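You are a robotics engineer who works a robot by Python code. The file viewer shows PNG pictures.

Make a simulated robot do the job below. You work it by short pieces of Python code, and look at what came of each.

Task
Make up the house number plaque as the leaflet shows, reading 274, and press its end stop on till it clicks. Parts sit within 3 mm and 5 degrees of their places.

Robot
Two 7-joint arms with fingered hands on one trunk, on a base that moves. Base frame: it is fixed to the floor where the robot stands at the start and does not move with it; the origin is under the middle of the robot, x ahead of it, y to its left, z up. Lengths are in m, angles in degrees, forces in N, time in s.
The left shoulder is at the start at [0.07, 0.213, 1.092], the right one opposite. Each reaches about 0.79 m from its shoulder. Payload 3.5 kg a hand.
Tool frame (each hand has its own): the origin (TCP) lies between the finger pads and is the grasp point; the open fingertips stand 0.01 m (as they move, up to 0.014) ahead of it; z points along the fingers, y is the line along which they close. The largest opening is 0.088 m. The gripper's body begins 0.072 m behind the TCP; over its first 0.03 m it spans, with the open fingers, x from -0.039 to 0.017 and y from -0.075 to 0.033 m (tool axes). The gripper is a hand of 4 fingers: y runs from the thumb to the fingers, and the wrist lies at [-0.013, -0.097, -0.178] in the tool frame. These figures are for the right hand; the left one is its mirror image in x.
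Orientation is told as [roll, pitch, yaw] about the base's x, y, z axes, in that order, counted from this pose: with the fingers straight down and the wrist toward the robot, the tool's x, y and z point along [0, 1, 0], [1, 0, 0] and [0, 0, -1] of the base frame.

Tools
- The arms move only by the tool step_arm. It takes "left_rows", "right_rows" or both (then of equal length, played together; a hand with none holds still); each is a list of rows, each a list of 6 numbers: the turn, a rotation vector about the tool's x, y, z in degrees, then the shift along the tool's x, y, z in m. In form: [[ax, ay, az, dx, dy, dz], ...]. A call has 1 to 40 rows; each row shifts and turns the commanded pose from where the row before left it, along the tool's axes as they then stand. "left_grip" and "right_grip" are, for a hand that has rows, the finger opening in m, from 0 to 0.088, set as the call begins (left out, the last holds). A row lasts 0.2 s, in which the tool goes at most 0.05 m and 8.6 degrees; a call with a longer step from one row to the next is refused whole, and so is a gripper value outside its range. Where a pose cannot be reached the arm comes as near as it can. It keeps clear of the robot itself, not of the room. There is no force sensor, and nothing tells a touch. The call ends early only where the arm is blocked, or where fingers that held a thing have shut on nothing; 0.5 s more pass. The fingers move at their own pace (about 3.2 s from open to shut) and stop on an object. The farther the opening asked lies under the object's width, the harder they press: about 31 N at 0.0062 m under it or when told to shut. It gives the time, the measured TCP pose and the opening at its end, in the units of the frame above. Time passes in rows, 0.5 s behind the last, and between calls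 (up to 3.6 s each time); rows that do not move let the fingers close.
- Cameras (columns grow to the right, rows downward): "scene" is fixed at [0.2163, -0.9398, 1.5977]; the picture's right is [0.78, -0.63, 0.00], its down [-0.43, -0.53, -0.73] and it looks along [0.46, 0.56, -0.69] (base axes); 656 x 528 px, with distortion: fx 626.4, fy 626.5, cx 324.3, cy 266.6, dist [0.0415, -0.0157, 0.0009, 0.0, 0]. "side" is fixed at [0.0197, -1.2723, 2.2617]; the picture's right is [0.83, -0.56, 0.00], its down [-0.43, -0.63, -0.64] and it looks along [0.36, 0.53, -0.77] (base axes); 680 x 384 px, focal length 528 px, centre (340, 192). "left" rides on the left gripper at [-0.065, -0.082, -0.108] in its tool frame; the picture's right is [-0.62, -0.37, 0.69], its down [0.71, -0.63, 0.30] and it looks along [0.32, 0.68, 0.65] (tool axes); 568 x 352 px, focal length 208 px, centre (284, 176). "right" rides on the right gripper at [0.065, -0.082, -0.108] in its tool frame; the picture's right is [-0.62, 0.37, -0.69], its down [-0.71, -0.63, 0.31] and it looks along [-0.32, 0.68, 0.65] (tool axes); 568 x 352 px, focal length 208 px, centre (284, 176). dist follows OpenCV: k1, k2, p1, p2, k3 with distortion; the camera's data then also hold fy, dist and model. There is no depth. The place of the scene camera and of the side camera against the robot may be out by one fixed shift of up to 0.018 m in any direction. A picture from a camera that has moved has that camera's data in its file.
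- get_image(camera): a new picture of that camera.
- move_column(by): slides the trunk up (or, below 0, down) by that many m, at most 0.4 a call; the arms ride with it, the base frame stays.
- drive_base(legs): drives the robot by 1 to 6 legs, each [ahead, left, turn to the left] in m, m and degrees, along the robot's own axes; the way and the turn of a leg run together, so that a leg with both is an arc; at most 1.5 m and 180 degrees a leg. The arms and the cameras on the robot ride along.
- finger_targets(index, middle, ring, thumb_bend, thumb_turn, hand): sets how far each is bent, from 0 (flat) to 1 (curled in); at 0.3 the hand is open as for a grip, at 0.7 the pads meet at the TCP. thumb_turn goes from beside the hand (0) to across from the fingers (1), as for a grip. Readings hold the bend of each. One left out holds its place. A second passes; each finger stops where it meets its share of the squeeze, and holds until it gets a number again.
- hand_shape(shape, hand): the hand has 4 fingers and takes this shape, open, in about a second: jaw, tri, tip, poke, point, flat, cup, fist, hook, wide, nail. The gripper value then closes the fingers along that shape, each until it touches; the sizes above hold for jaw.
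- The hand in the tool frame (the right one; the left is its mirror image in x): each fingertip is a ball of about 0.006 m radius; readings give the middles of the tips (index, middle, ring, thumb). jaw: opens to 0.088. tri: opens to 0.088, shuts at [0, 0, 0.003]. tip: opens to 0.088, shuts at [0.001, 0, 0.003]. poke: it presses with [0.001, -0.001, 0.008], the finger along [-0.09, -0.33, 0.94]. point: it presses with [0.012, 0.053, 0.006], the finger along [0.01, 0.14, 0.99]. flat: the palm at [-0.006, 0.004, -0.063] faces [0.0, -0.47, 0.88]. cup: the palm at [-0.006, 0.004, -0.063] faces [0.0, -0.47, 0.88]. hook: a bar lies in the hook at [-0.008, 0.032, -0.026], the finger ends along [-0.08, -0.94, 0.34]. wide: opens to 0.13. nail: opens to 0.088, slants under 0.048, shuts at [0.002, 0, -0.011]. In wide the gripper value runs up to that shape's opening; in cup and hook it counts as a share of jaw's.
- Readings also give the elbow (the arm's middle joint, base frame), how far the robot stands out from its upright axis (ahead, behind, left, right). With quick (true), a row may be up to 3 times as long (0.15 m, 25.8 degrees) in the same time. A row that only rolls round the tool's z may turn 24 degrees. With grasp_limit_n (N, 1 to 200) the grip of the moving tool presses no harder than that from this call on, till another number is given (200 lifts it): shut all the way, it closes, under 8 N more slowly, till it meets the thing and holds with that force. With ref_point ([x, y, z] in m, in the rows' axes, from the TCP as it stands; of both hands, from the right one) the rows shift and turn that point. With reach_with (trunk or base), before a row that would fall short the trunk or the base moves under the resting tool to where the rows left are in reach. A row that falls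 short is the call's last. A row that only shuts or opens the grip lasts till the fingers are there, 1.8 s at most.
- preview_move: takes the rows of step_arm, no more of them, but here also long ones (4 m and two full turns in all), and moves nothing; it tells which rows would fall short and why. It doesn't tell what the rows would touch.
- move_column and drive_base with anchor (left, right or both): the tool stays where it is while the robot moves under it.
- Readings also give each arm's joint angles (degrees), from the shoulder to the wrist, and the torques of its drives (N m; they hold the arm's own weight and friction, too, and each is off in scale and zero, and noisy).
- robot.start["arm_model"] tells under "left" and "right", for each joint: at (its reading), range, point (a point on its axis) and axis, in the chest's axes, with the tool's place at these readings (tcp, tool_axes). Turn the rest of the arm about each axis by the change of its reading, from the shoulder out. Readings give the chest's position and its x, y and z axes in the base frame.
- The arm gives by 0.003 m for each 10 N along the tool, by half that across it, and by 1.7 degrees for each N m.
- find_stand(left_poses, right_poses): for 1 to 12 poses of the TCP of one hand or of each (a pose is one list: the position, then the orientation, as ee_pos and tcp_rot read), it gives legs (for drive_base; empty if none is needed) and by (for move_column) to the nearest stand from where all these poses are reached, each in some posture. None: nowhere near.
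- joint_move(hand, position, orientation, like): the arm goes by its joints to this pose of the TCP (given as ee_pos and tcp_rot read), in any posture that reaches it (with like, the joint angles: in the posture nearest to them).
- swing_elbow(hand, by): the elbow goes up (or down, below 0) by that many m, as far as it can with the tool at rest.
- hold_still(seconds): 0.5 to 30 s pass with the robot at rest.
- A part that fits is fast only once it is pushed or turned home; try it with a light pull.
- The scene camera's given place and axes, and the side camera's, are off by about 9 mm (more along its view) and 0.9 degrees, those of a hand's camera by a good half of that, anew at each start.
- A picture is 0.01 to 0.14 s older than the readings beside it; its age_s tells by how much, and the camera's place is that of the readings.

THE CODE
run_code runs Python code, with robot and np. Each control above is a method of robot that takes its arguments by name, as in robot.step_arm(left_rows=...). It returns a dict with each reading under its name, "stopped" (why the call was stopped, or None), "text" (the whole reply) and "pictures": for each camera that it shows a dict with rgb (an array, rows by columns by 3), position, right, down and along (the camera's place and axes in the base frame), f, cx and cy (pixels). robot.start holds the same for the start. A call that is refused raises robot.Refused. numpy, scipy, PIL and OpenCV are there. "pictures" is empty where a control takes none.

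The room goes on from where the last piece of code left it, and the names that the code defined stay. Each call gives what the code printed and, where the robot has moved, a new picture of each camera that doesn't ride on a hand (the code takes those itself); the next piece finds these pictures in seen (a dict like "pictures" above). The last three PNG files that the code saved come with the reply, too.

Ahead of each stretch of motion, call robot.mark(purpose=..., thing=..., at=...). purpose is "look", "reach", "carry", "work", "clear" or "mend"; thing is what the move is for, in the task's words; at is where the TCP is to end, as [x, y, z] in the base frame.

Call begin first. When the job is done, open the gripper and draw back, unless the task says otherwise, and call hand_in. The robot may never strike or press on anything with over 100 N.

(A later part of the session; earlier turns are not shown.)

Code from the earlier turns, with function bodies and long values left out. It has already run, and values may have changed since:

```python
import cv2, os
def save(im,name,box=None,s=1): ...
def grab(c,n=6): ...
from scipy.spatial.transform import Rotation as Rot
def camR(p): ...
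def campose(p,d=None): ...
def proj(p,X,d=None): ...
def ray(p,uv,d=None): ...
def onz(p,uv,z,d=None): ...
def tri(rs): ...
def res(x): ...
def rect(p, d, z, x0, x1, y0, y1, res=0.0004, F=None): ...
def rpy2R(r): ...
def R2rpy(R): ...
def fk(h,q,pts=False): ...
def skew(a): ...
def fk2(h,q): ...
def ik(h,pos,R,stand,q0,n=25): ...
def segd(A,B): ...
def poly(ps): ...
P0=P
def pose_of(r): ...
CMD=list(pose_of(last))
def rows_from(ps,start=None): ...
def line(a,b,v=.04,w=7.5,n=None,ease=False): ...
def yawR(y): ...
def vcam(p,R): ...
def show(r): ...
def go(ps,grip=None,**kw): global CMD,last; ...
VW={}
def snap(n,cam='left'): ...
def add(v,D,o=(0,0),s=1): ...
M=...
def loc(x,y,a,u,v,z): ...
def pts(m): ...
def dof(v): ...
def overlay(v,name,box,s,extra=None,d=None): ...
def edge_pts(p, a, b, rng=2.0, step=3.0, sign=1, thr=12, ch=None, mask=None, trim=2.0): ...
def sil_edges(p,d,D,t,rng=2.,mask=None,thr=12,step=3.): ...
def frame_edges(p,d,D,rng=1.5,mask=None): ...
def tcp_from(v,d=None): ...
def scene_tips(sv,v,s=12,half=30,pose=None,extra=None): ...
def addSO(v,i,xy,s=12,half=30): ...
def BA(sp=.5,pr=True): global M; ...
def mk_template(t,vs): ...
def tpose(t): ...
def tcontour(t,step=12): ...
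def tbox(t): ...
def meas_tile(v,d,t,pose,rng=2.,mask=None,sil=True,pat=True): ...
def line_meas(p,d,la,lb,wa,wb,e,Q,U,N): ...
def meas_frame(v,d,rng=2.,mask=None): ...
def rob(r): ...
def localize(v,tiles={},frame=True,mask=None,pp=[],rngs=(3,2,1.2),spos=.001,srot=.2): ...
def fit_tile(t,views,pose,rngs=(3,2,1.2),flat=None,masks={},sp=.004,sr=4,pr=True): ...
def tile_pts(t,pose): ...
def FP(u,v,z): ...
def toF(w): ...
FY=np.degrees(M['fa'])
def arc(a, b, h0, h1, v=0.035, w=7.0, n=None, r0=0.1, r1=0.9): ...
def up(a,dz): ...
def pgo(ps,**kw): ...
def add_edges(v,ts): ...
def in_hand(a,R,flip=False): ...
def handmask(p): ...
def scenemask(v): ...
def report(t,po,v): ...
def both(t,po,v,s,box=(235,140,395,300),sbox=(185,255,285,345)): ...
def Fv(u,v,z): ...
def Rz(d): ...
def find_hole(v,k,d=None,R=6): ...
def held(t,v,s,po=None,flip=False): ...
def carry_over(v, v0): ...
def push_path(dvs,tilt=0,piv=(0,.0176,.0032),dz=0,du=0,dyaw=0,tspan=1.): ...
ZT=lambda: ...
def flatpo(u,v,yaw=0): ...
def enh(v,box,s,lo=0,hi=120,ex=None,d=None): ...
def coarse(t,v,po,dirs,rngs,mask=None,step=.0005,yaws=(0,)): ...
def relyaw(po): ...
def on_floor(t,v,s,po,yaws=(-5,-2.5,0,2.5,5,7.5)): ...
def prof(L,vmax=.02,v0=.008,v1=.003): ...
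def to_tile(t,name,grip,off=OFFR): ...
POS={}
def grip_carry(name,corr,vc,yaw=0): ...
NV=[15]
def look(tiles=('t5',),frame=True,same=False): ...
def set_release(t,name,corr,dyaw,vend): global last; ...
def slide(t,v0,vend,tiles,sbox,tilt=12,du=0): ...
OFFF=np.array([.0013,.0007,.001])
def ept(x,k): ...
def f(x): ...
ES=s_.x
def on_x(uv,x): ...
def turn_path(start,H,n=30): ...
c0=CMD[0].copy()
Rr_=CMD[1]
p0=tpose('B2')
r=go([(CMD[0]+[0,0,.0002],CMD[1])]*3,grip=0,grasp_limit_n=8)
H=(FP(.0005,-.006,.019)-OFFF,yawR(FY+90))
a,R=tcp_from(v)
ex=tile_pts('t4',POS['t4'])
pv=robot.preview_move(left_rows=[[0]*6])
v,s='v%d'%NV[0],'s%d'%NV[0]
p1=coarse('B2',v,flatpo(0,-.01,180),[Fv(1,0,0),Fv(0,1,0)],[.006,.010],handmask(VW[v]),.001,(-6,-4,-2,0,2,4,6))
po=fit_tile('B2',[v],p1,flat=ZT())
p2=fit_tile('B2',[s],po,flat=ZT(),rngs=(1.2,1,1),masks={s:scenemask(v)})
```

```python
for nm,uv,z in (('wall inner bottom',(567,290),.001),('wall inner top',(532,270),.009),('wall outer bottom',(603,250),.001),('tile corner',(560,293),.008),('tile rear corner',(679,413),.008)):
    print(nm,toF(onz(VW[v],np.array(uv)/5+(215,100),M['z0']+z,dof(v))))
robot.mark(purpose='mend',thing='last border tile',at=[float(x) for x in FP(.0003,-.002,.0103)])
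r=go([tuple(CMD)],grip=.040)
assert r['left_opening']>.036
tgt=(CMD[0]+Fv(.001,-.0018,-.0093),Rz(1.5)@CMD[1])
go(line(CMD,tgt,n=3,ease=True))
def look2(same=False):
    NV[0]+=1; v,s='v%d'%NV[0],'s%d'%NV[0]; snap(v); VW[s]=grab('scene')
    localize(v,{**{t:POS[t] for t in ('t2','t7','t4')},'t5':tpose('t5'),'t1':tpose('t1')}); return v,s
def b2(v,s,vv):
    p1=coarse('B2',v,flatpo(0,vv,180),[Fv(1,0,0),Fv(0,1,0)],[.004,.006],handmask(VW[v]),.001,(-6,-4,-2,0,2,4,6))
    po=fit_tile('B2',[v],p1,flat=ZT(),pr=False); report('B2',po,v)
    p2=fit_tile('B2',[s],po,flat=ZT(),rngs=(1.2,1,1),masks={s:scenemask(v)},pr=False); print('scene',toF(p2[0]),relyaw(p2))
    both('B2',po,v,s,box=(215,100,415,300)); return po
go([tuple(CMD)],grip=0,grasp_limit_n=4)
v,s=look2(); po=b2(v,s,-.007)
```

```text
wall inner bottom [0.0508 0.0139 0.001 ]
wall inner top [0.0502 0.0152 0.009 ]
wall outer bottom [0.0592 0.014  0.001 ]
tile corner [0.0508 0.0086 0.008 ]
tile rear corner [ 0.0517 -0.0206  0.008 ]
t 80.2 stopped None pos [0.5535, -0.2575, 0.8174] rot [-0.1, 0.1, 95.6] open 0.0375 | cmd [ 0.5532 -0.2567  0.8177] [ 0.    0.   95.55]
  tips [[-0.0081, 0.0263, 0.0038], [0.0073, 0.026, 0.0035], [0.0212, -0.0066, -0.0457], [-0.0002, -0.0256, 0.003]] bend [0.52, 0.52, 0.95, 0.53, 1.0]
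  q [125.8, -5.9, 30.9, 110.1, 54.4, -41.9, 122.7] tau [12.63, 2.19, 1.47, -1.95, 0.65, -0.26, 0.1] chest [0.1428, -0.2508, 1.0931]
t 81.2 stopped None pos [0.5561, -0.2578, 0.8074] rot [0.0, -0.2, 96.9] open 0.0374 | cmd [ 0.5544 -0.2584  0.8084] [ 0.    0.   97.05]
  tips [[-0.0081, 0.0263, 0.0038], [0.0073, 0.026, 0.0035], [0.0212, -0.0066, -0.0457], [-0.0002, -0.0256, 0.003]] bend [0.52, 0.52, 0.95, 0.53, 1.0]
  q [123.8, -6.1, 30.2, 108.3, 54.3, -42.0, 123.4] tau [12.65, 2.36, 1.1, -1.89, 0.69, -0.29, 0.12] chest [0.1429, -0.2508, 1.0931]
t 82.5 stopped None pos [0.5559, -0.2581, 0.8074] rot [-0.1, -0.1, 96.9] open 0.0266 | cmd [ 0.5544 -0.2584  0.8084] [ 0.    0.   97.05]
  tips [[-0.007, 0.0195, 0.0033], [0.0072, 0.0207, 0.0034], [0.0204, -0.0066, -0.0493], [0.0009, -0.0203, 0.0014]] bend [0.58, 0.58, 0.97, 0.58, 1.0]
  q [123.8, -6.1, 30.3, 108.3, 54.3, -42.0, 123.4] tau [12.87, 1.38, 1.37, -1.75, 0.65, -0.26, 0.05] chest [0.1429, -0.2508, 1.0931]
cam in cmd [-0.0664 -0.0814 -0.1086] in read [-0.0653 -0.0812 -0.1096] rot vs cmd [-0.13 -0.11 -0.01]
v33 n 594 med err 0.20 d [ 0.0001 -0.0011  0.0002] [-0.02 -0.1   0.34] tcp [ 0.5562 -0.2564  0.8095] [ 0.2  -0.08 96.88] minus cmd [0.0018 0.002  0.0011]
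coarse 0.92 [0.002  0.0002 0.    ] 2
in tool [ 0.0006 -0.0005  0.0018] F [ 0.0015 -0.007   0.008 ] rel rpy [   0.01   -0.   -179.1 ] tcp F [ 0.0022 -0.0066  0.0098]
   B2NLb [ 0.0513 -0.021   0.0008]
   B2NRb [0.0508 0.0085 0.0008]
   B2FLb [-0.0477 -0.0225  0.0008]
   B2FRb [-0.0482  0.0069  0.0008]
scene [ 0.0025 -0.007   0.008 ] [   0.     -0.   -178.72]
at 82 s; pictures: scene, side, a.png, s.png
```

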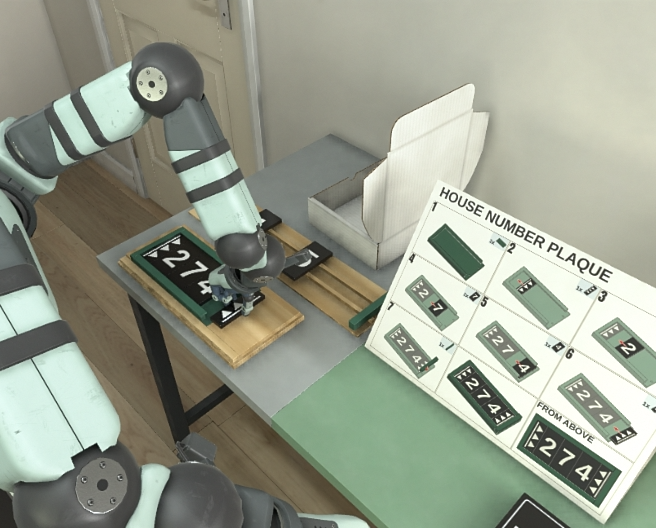

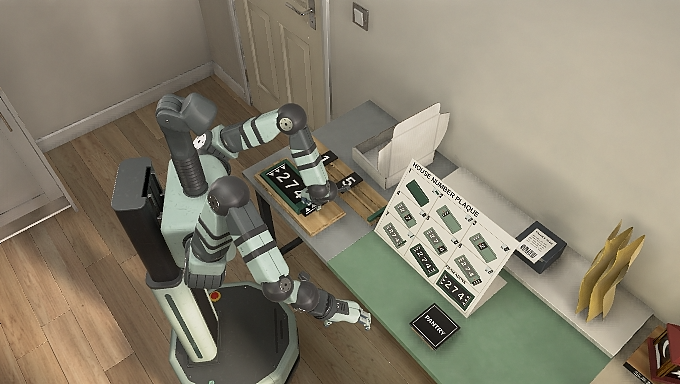

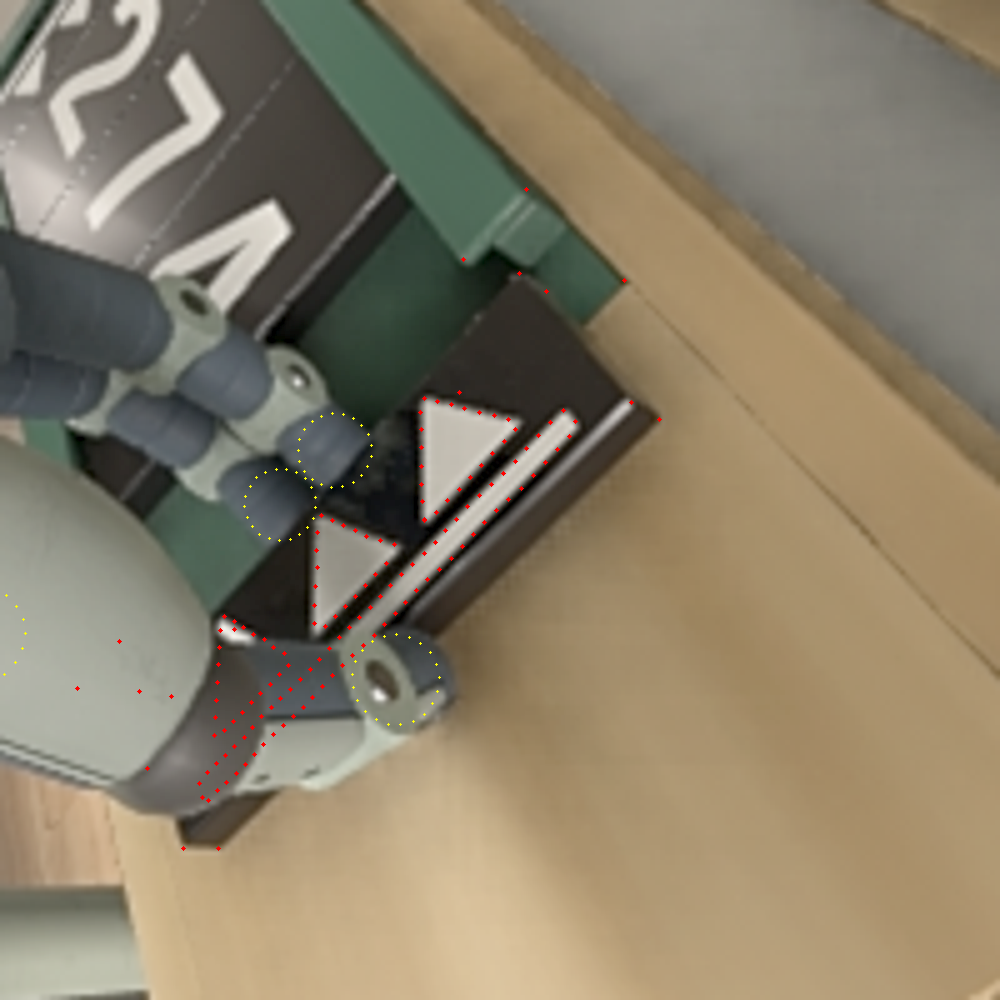

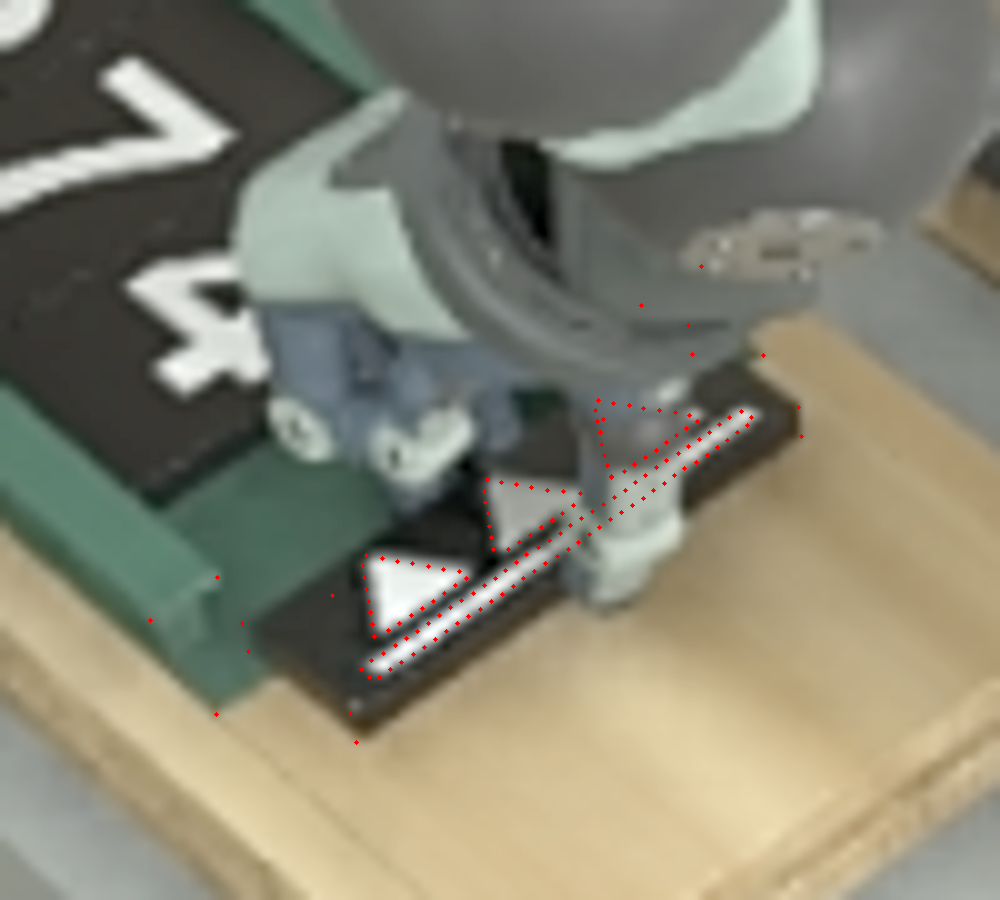

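```python
robot.mark(purpose='work',thing='last border tile',at=[float(x) for x in FP(.0003,.031,.015)])
c0=CMD[0].copy(); Rr_=CMD[1]
go([(c0+Fv(u,vv,.0002),Rz(y)@Rr_) for u,vv,y in ((-.0012,.002,-.6),(-.0017,.005,-1),(-.0017,.008,-1),(-.0017,.011,-1),(-.0017,.014,-1))])
v,s=look2(); po=b2(v,s,.007)
```

```text
t 84.1 stopped None pos [0.552, -0.2444, 0.809] rot [0.0, -0.2, 96.2] open 0.0266 | cmd [ 0.5514 -0.2447  0.8086] [ 0.    0.   96.05]
  tips [[-0.007, 0.0195, 0.0033], [0.0072, 0.0207, 0.0034], [0.0212, -0.005, -0.052], [0.0009, -0.0203, 0.0014]] bend [0.58, 0.58, 0.99, 0.58, 1.0]
  q [124.6, -4.6, 30.0, 111.6, 53.9, -39.8, 123.7] tau [13.32, 2.27, 1.36, -1.46, 0.72, -0.32, 0.04] chest [0.1429, -0.2507, 1.0931]
cam in cmd [-0.0675 -0.0811 -0.1093] in read [-0.0666 -0.0811 -0.1092] rot vs cmd [-0.21  0.03 -0.14]
v34 n 606 med err 0.19 d [ 0.0006 -0.0011  0.0005] [-0.16 -0.16  0.24] tcp [ 0.5537 -0.2426  0.8101] [ 0.35 -0.15 96.19] minus cmd [0.0024 0.0021 0.0016]
coarse 0.92 [-0.0001  0.001   0.    ] 0
in tool [ 0.0007 -0.0002  0.0024] F [0.0003 0.0073 0.008 ] rel rpy [   0.01   -0.01 -179.46] tcp F [0.001  0.0075 0.0105]
   B2NLb [ 0.0499 -0.0069  0.0009]
   B2NRb [0.0496 0.0225 0.0009]
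   B2FLb [-0.0491 -0.0079  0.0009]
   B2FRb [-0.0493  0.0216  0.0009]
scene [0.0013 0.0074 0.008 ] [   0.     -0.   -179.18]
at 84 s; pictures: scene, side, a.png, s.png
```

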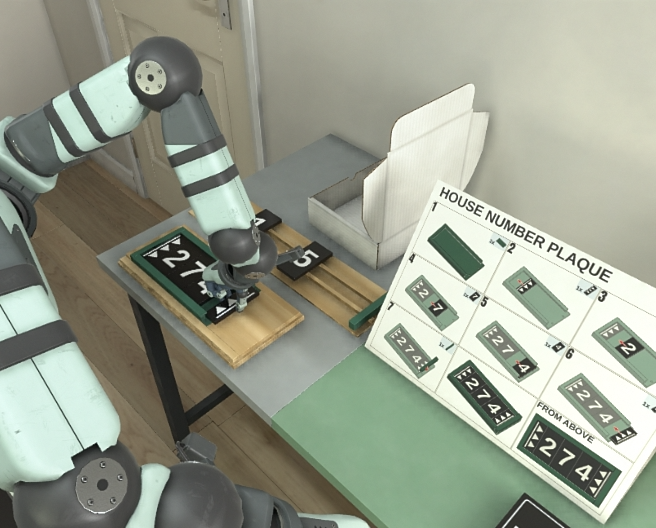

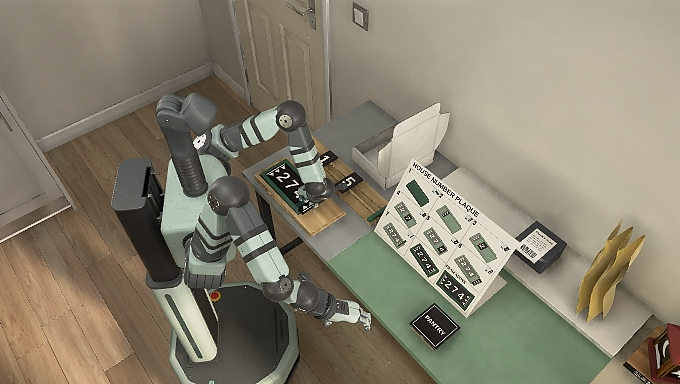

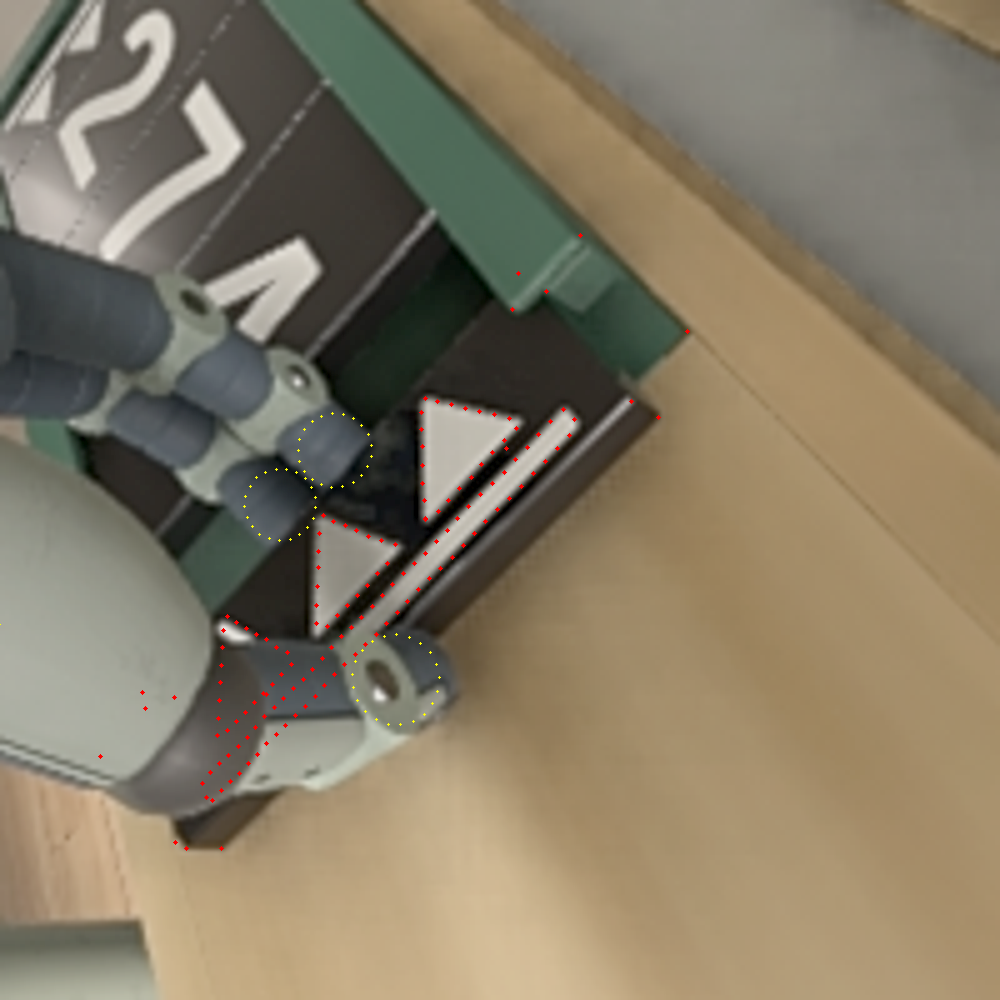

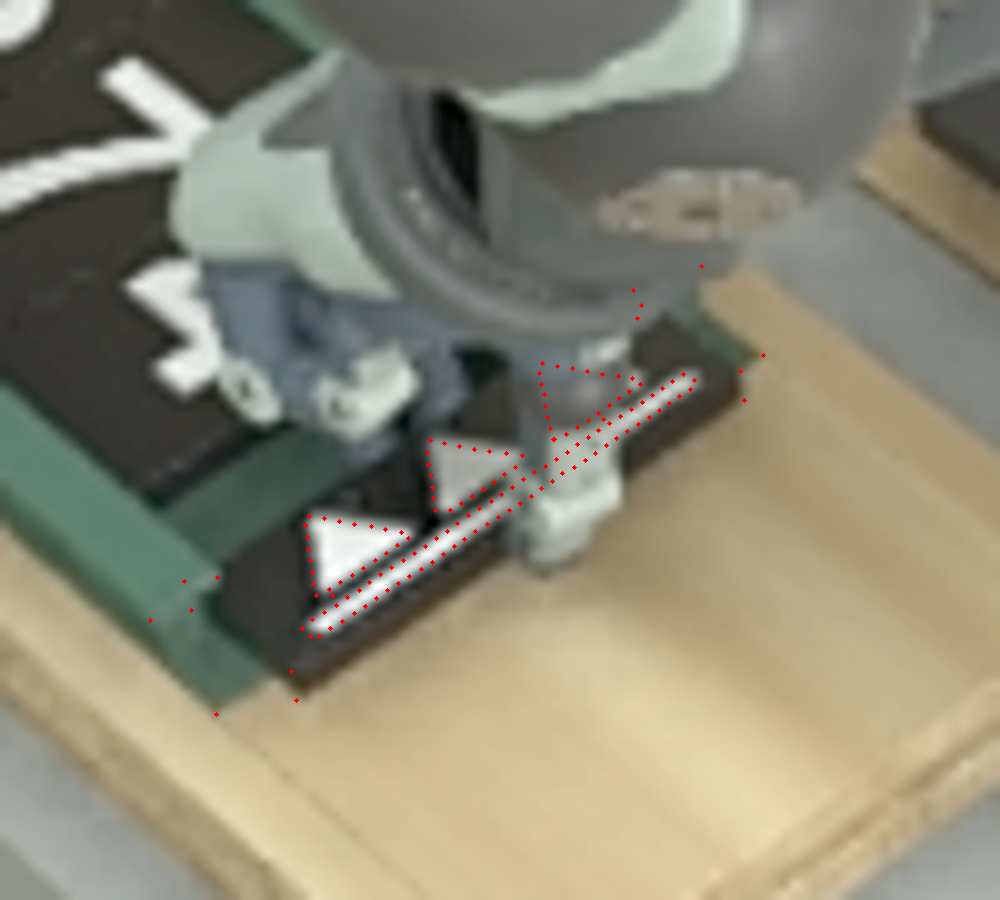

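```python
piv=np.array([0,-.023,.003]); Rr_=CMD[1]; c0=CMD[0]+Rr_@piv; ps=[]
for dv,tl in ((0,0),(.001,-4),(.003,-9),(.006,-14),(.011,-16),(.017,-16),(.022,-16),(.025,-16),(.027,-16)):
    R_=Rr_@Rot.from_euler('x',tl,degrees=True).as_matrix(); ps.append((c0+Fv(0,dv,0)-R_@piv,R_))
pgo(ps,grip=.035)
v,s=look2(); po=b2(v,s,.031)
```

```text
t 87.9 stopped None pos [0.5491, -0.2183, 0.8146] rot [0.0, -16.1, 96.1] open 0.0349 | cmd [ 0.5489 -0.2195  0.8148] [  0.   -16.    96.05]
  tips [[-0.0068, 0.0225, 0.0038], [0.0072, 0.0231, 0.0032], [0.0205, -0.0058, -0.0464], [-0.0003, -0.0242, 0.0017]] bend [0.54, 0.54, 0.95, 0.52, 1.0]
  q [118.6, -13.9, 26.0, 103.8, 65.2, -50.3, 115.1] tau [13.32, 2.77, 0.73, -0.81, 0.85, -0.27, 0.09] chest [0.1428, -0.251, 1.0933]
cam in cmd [-0.0664 -0.0802 -0.1085] in read [-0.066  -0.0811 -0.1092] rot vs cmd [-0.06  0.07 -0.01]
v35 n 684 med err 0.21 d [ 0.0017 -0.0018  0.0005] [-0.17 -0.27  0.21] tcp [ 0.5512 -0.2167  0.8158] [  0.43 -16.09  96.12] minus cmd [0.0023 0.0028 0.001 ]
coarse 0.95 [0.001  0.0001 0.    ] 0
in tool [ 0.     -0.0047  0.0071] F [0.0009 0.031  0.008 ] rel rpy [   0.01   -0.01 -179.83] tcp F [0.001  0.0335 0.0161]
   B2NLb [0.0505 0.0164 0.0008]
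   B2NRb [0.0504 0.0459 0.0008]
   B2FLb [-0.0485  0.0161  0.0008]
   B2FRb [-0.0486  0.0456  0.0008]
scene [0.0009 0.0312 0.008 ] [  -0.     -0.   -178.88]
at 88 s; pictures: scene, side, a.png, s.png
```

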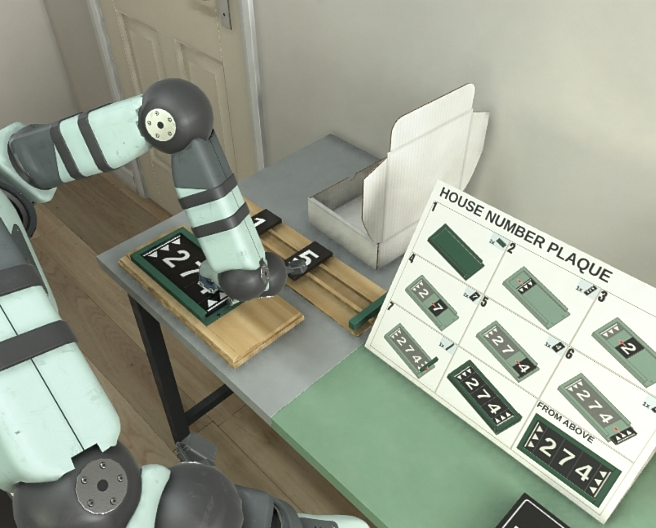

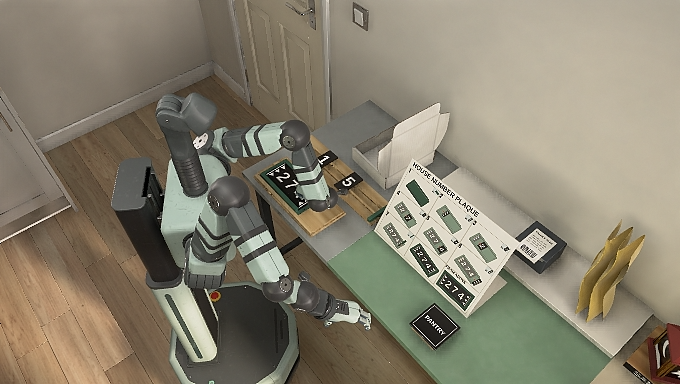

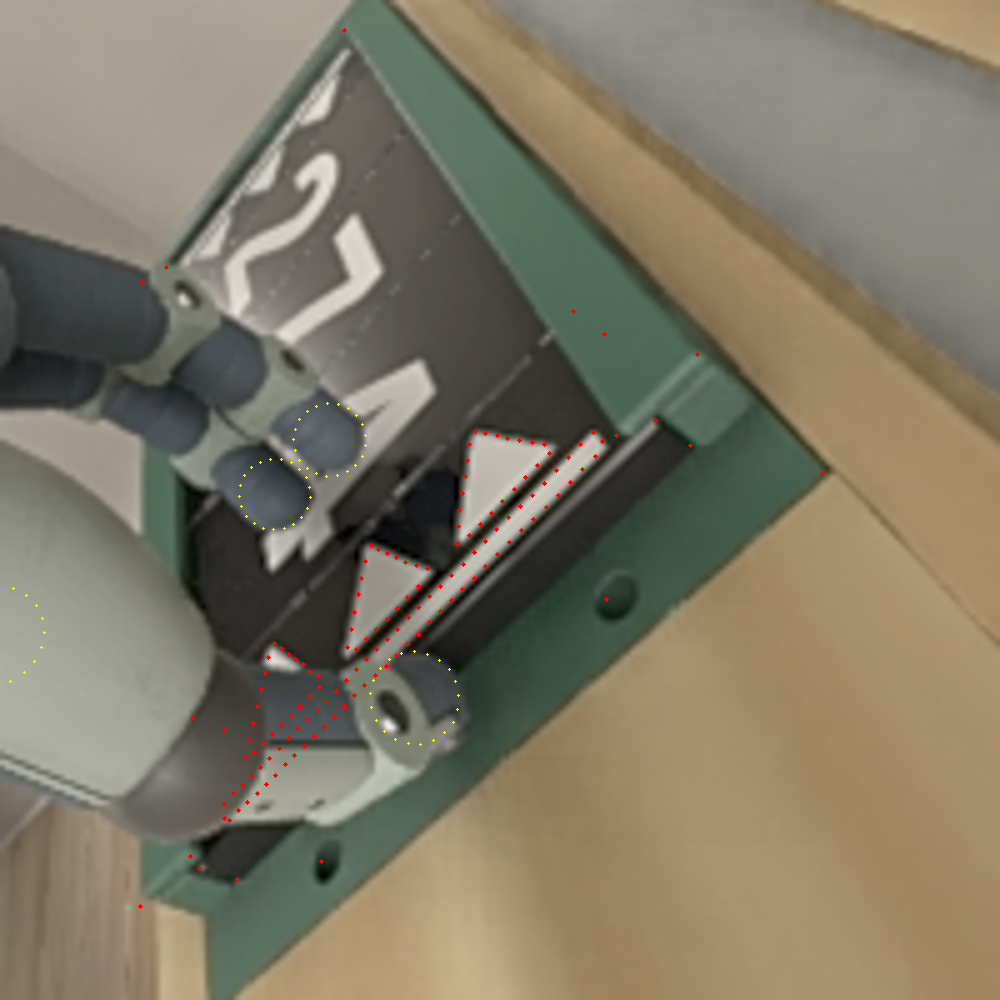

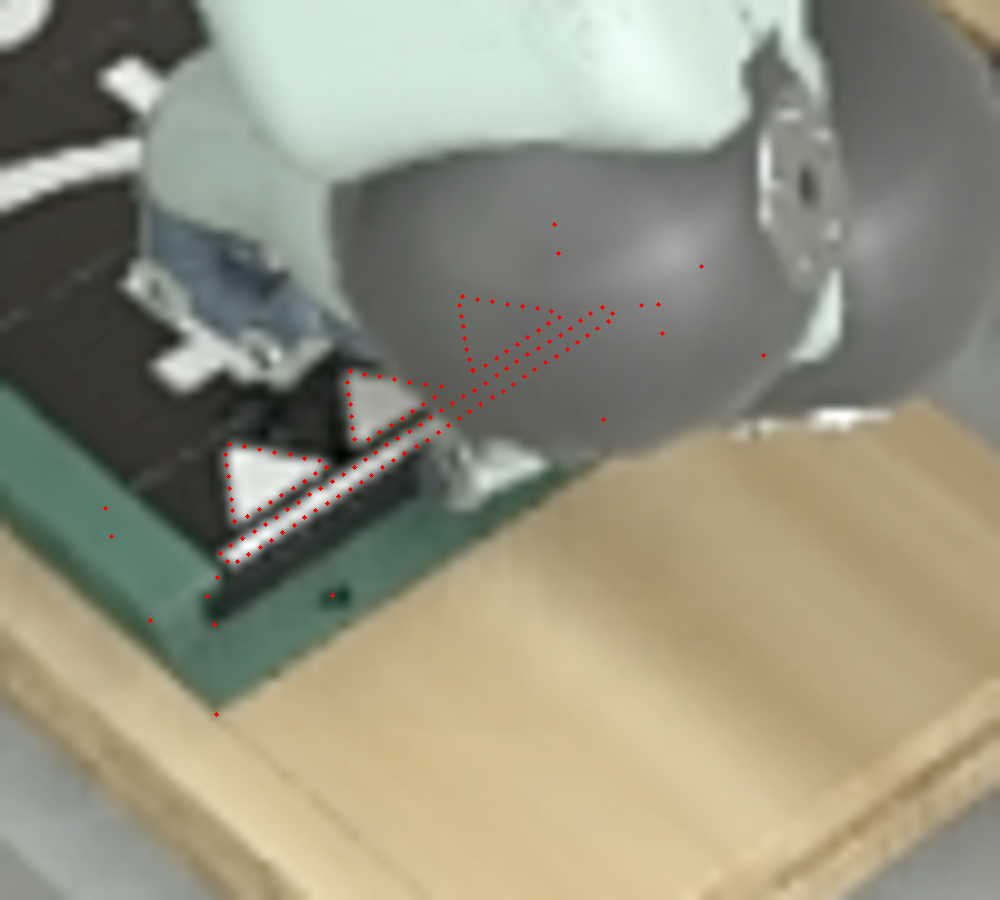

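```python
POS['B2']=po
def on_toolx(p,d,uv,pose,x):
    t,dv=ray(p,uv,d); t=pose[1].T@(t-pose[0]); dv=pose[1].T@dv; return t+dv*(x-t[0])/dv[0]
for nm,uv,x in (('iMCP',(745,300),-.011),('iPIP',(878,510),-.013),('iDIP',(945,620),-.012),('mPIP',(922,423),.001),('mDIP',(968,570),.002),('itip',(980,680),-.005),('thumb tip',(365,845),0)):
    print('open',nm,on_toolx(P0['scene'],dof('s1'),np.array(uv)/11+(40,0),tcp_from('v0'),x))
for nm,uv,x in (('iPIP',(318,297),-.0145),('iDIP',(293,418),-.014),('mPIP',(485,278),.0005),('mDIP',(430,385),.001)):
    print('.54',nm,on_toolx(P0['scene'],dof('s1'),np.array(uv)/16+(345,275),tcp_from('v29'),x))
LB=tri([ray(VW[v],np.array(uv)/s_+o,dof(v)) for v,o,s_,uv in (('v28',(200,70),5,(551,214)),('v18',(215,85),12,(828,52)),('s1',(130,170),5,(1175,880)),('v1',(0,0),2.5,(1054,562)),('v2',(240,60),4,(306,125)))])
LT=tri([ray(VW[v],np.array(uv)/s_+o,dof(v)) for v,o,s_,uv in (('v2',(0,0),2.5,(366,162)),('s1',(0,0),2,(875,359)),('r0',(0,0),2,(765,167)),('v3',(0,0),2.5,(222,51)))])
Re=Rz(np.degrees(ES[2])); toE=lambda w: Re.T@(w-[ES[0],ES[1],ES[5]])
print('leaflet edge in stop frame',toE(LB),toE(LT))
rs=[ray(VW[v],np.array(uv)/s_+o,dof(v)) for v,o,s_,uv in (('v28',(200,70),5,(506,447)),('v18',(215,85),12,(712,505)))]
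for t,d in rs:
    t=toE(t); d=Re.T@d; print('peg on mid plane',t-d*t[1]/d[1])
save(np.hstack([enh('v18',(255,108,295,148),16,0,160),enh('v30',(277,134,317,174),16,0,160)]),'a.png')
save(VW['v28']['rgb'],'b.png',None,2.4)
```

```text
open iMCP [-0.011   0.0258 -0.0657]
open iPIP [-0.013   0.0371 -0.031 ]
open iDIP [-0.012   0.0437 -0.0112]
open mPIP [ 0.001   0.0525 -0.0359]
open mDIP [ 0.002   0.0545 -0.0114]
open itip [-0.005   0.0495  0.0028]
open thumb tip [ 0.     -0.0496  0.0015]
.54 iPIP [-0.0145  0.033  -0.0297]
.54 iDIP [-0.014   0.0294 -0.0087]
.54 mPIP [ 0.0005  0.043  -0.0288]
.54 mDIP [ 0.001   0.0356 -0.0072]
leaflet edge in stop frame [-0.0651 -0.0362 -0.0101] [ 0.0834 -0.0373  0.2493]
peg on mid plane [-0.0294  0.     -0.0087]
peg on mid plane [-0.0289  0.     -0.0084]
at 88 s; pictures: a.png, b.png
```

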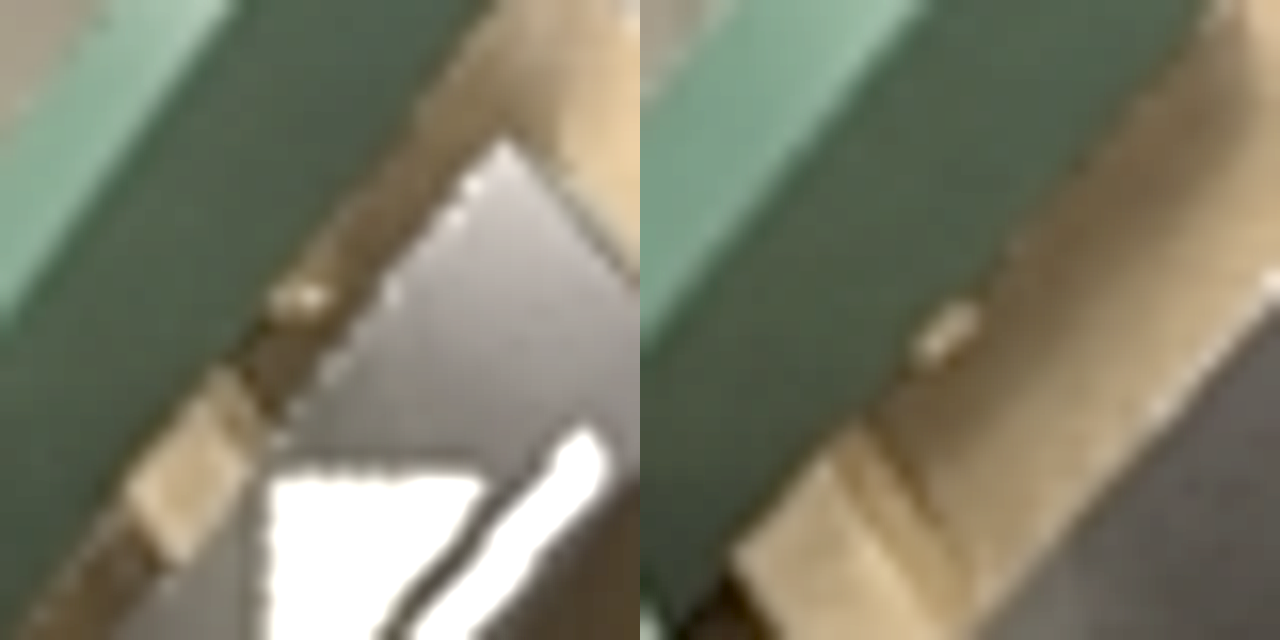

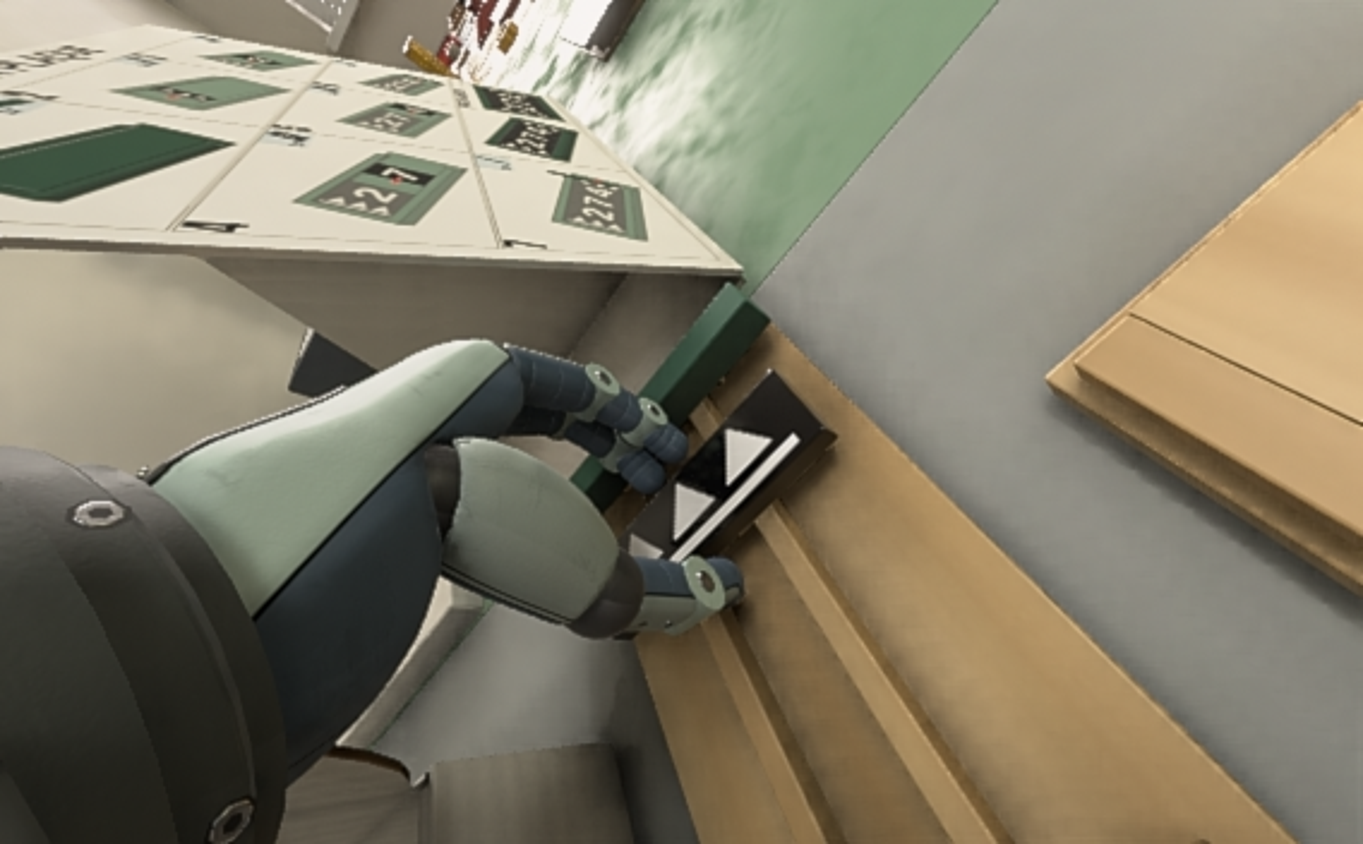

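```python
A=VW['s23']['rgb'][308:335,345:375].astype(np.float32); B=VW[s]['rgb'][308:335,345:375].astype(np.float32)
gm=lambda I:np.clip((I[...,1]-I[...,0])/(I[...,1]+5)/.35,0,1)
print('stop shift px',cv2.findTransformECC(gm(A),gm(B),np.eye(2,3,dtype=np.float32),cv2.MOTION_TRANSLATION)[1][:,2])
EY=np.degrees(.099); Re=Rz(EY); EP=lambda u,v,z: np.array([ES[0],ES[1],ES[5]])+Re@[u,v,z]
OFFE=np.array([.0006,.0018,.0005])
HP=np.vstack([poly(np.array(x)) for x in ([[-.006,-.01,-.09],[-.006,.026,-.066],[-.007,.032,-.029],[-.007,.025,-.009],[-.007,.018,.003]],[[.009,-.01,-.09],[.009,.028,-.066],[.008,.041,-.029],[.007,.031,-.007],[.007,.018,.003]],[[.024,.026,-.066],[.022,.025,-.032]])])
EDGE=np.linspace(LB,LT,300)
def clr(ps): return [round(segd(HP@R_.T+p_+OFFE,EDGE)-.009,3) for p_,R_ in ps]
def epose(u,v,z,tl): return (EP(u,v,z)-OFFE,rpy2R([0,tl,EY-90]))
l=[(CMD[0]+Fv(0,-.002,.007),rpy2R([0,-14,96]))]
W=epose(.001,.022,.042,-12); n=27
pa=arc(l[-1],(W[0],l[-1][1]),.07,.03,n=n); w=np.minimum(1,np.minimum((np.arange(n)+.5)/2.5,(np.arange(n)[::-1]+.5)/2.5)); f=np.cumsum(w)/w.sum()
tl=np.interp(np.arange(n),[0,4,n-8,n-1],[-11,-4,-4,-12])
ps=l+[(p_,rpy2R([0,t_,96+(EY-90-96)*k])) for (p_,_),k,t_ in zip(pa,f,tl)]+[epose(.001,.011,.035,-12),epose(.001,.003,.028,-11),epose(.001,.001,.021,-8),epose(.001,.001,.015,-5),epose(.001,.001,.012,-3)]
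print(len(ps),np.linalg.norm(np.array(rows_from(ps))[:,:3],axis=1).max(),clr(ps)); print([round(p_[2],3) for p_,_ in ps])
print(robot.preview_move(left_rows=rows_from(ps))['text'])
```

```text
stop shift px [0.1482 0.044 ]
33 7.536113903143539 [np.float64(0.246), np.float64(0.252), np.float64(0.255), np.float64(0.257), np.float64(0.258), np.float64(0.252), np.float64(0.243), np.float64(0.232), np.float64(0.22), np.float64(0.207), np.float64(0.194), np.float64(0.18), np.float64(0.166), np.float64(0.152), np.float64(0.138), np.float64(0.123), np.float64(0.109), np.float64(0.095), np.float64(0.081), np.float64(0.069), np.float64(0.058), np.float64(0.048), np.float64(0.041), np.float64(0.034), np.float64(0.028), np.float64(0.024), np.float64(0.022), np.float64(0.023), np.float64(0.016), np.float64(0.011), np.float64(0.01), np.float64(0.009), np.float64(0.008)]
[np.float64(0.822), np.float64(0.826), np.float64(0.831), np.float64(0.837), np.float64(0.843), np.float64(0.848), np.float64(0.853), np.float64(0.857), np.float64(0.86), np.float64(0.863), np.float64(0.865), np.float64(0.866), np.float64(0.867), np.float64(0.867), np.float64(0.867), np.float64(0.867), np.float64(0.866), np.float64(0.865), np.float64(0.863), np.float64(0.861), np.float64(0.859), np.float64(0.857), np.float64(0.854), np.float64(0.851), np.float64(0.848), np.float64(0.845), np.float64(0.841), np.float64(0.838), np.float64(0.831), np.float64(0.824), np.float64(0.817), np.float64(0.811), np.float64(0.808)]
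every row is in reach
left fingertips at the last pose, as now bent (base frame): [[0.734, -0.43, 0.805], [0.748, -0.428, 0.806], [0.759, -0.395, 0.855], [0.737, -0.382, 0.805]]
at 88 s; pictures: scene, side
```

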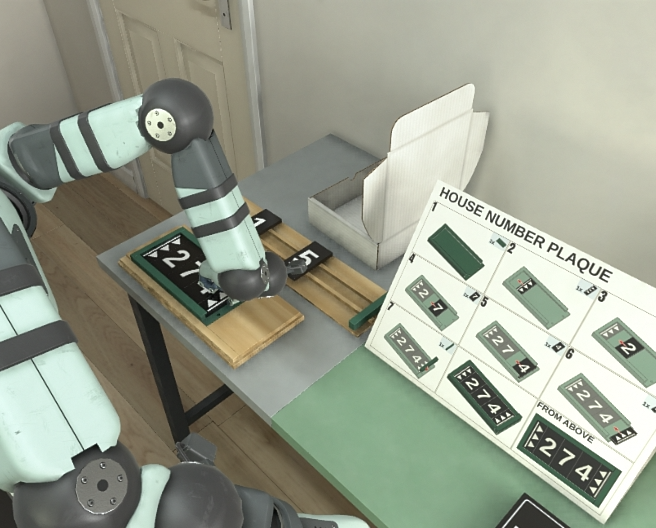

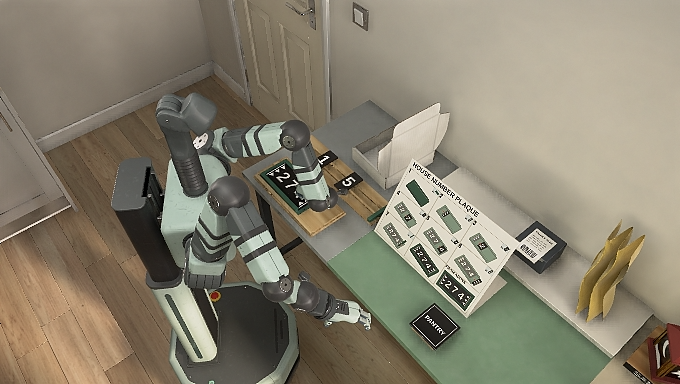

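```python
ps[0]=(ps[0][0]+Fv(0,-.002,0),ps[0][1]); ps[1]=(ps[1][0]+Fv(0,-.002,.002),ps[1][1]); ps[2]=(ps[2][0]+Fv(0,-.002,.001),ps[2][1]); ps[3]=(ps[3][0]+Fv(0,-.001,0),ps[3][1])
robot.mark(purpose='reach',thing='end stop',at=[float(x) for x in EP(.001,.001,.012)])
pgo(ps,grip=.025)
NV[0]+=1; v,s='v%d'%NV[0],'s%d'%NV[0]; snap(v); VW[s]=grab('scene'); a,R=tcp_from(v); print(a-CMD[0],toE(a))
ex={k:ept(ES,k) for k in ('NL','NR','FL','FR','NLb','FLb')}
overlay(v,'a.png',(200,70,440,320),5,ex)
for t,vv in (('B1',.211),('t2',.171),('t7',.121),('t4',.071)): POS[t]=on_floor(t,None,s,flatpo(0,vv))
POS['B2']=on_floor('B2',None,s,flatpo(0,.031,180))
save(VW[s]['rgb'],'b.png',(115,210,310,375),6)
```

```text
t 95.5 stopped None pos [0.74, -0.406, 0.8075] rot [0.2, -3.3, -84.3] open 0.0246 | cmd [ 0.7387 -0.4076  0.8075] [ -0.    -3.   -84.33]
  tips [[-0.0071, 0.0185, 0.0028], [0.0066, 0.0183, 0.0029], [0.0201, -0.0056, -0.0462], [-0.0001, -0.0186, 0.0018]] bend [0.59, 0.59, 0.95, 0.59, 1.0]
  q [112.9, 15.0, 12.4, 75.8, -21.2, -19.7, -58.5] tau [17.24, -1.0, 2.48, -3.76, -0.74, 0.21, 0.09] chest [0.1439, -0.2506, 1.0914]
cam in cmd [-0.0645 -0.0829 -0.1105] in read [-0.0655 -0.0809 -0.1111] rot vs cmd [-0.4   0.25 -0.07]
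[0.001  0.0005 0.0033] [ 0.0013 -0.0003  0.0148]
coarse 0.95 [0.0009 0.0011 0.    ] 0
B1 scene F [0.0009 0.2119 0.008 ] [ 0.   -0.    0.51]
coarse 0.99 [-0.0001  0.001   0.    ] 0
t2 scene F [-0.0002  0.1719  0.008 ] [-0.   0.   1.2]
coarse 0.99 [-0.0001  0.001   0.    ] 0
t7 scene F [-0.0003  0.1221  0.008 ] [-0.    0.    0.15]
coarse 0.98 [-0.0001  0.001   0.    ] 0
t4 scene F [-0.0004  0.0723  0.008 ] [-0.    0.01 -0.7 ]
coarse 0.97 [0.001  0.0001 0.    ] 0
B2 scene F [0.0009 0.0309 0.008 ] [  -0.     -0.   -179.51]
at 96 s; pictures: scene, side, a.png, b.png
```

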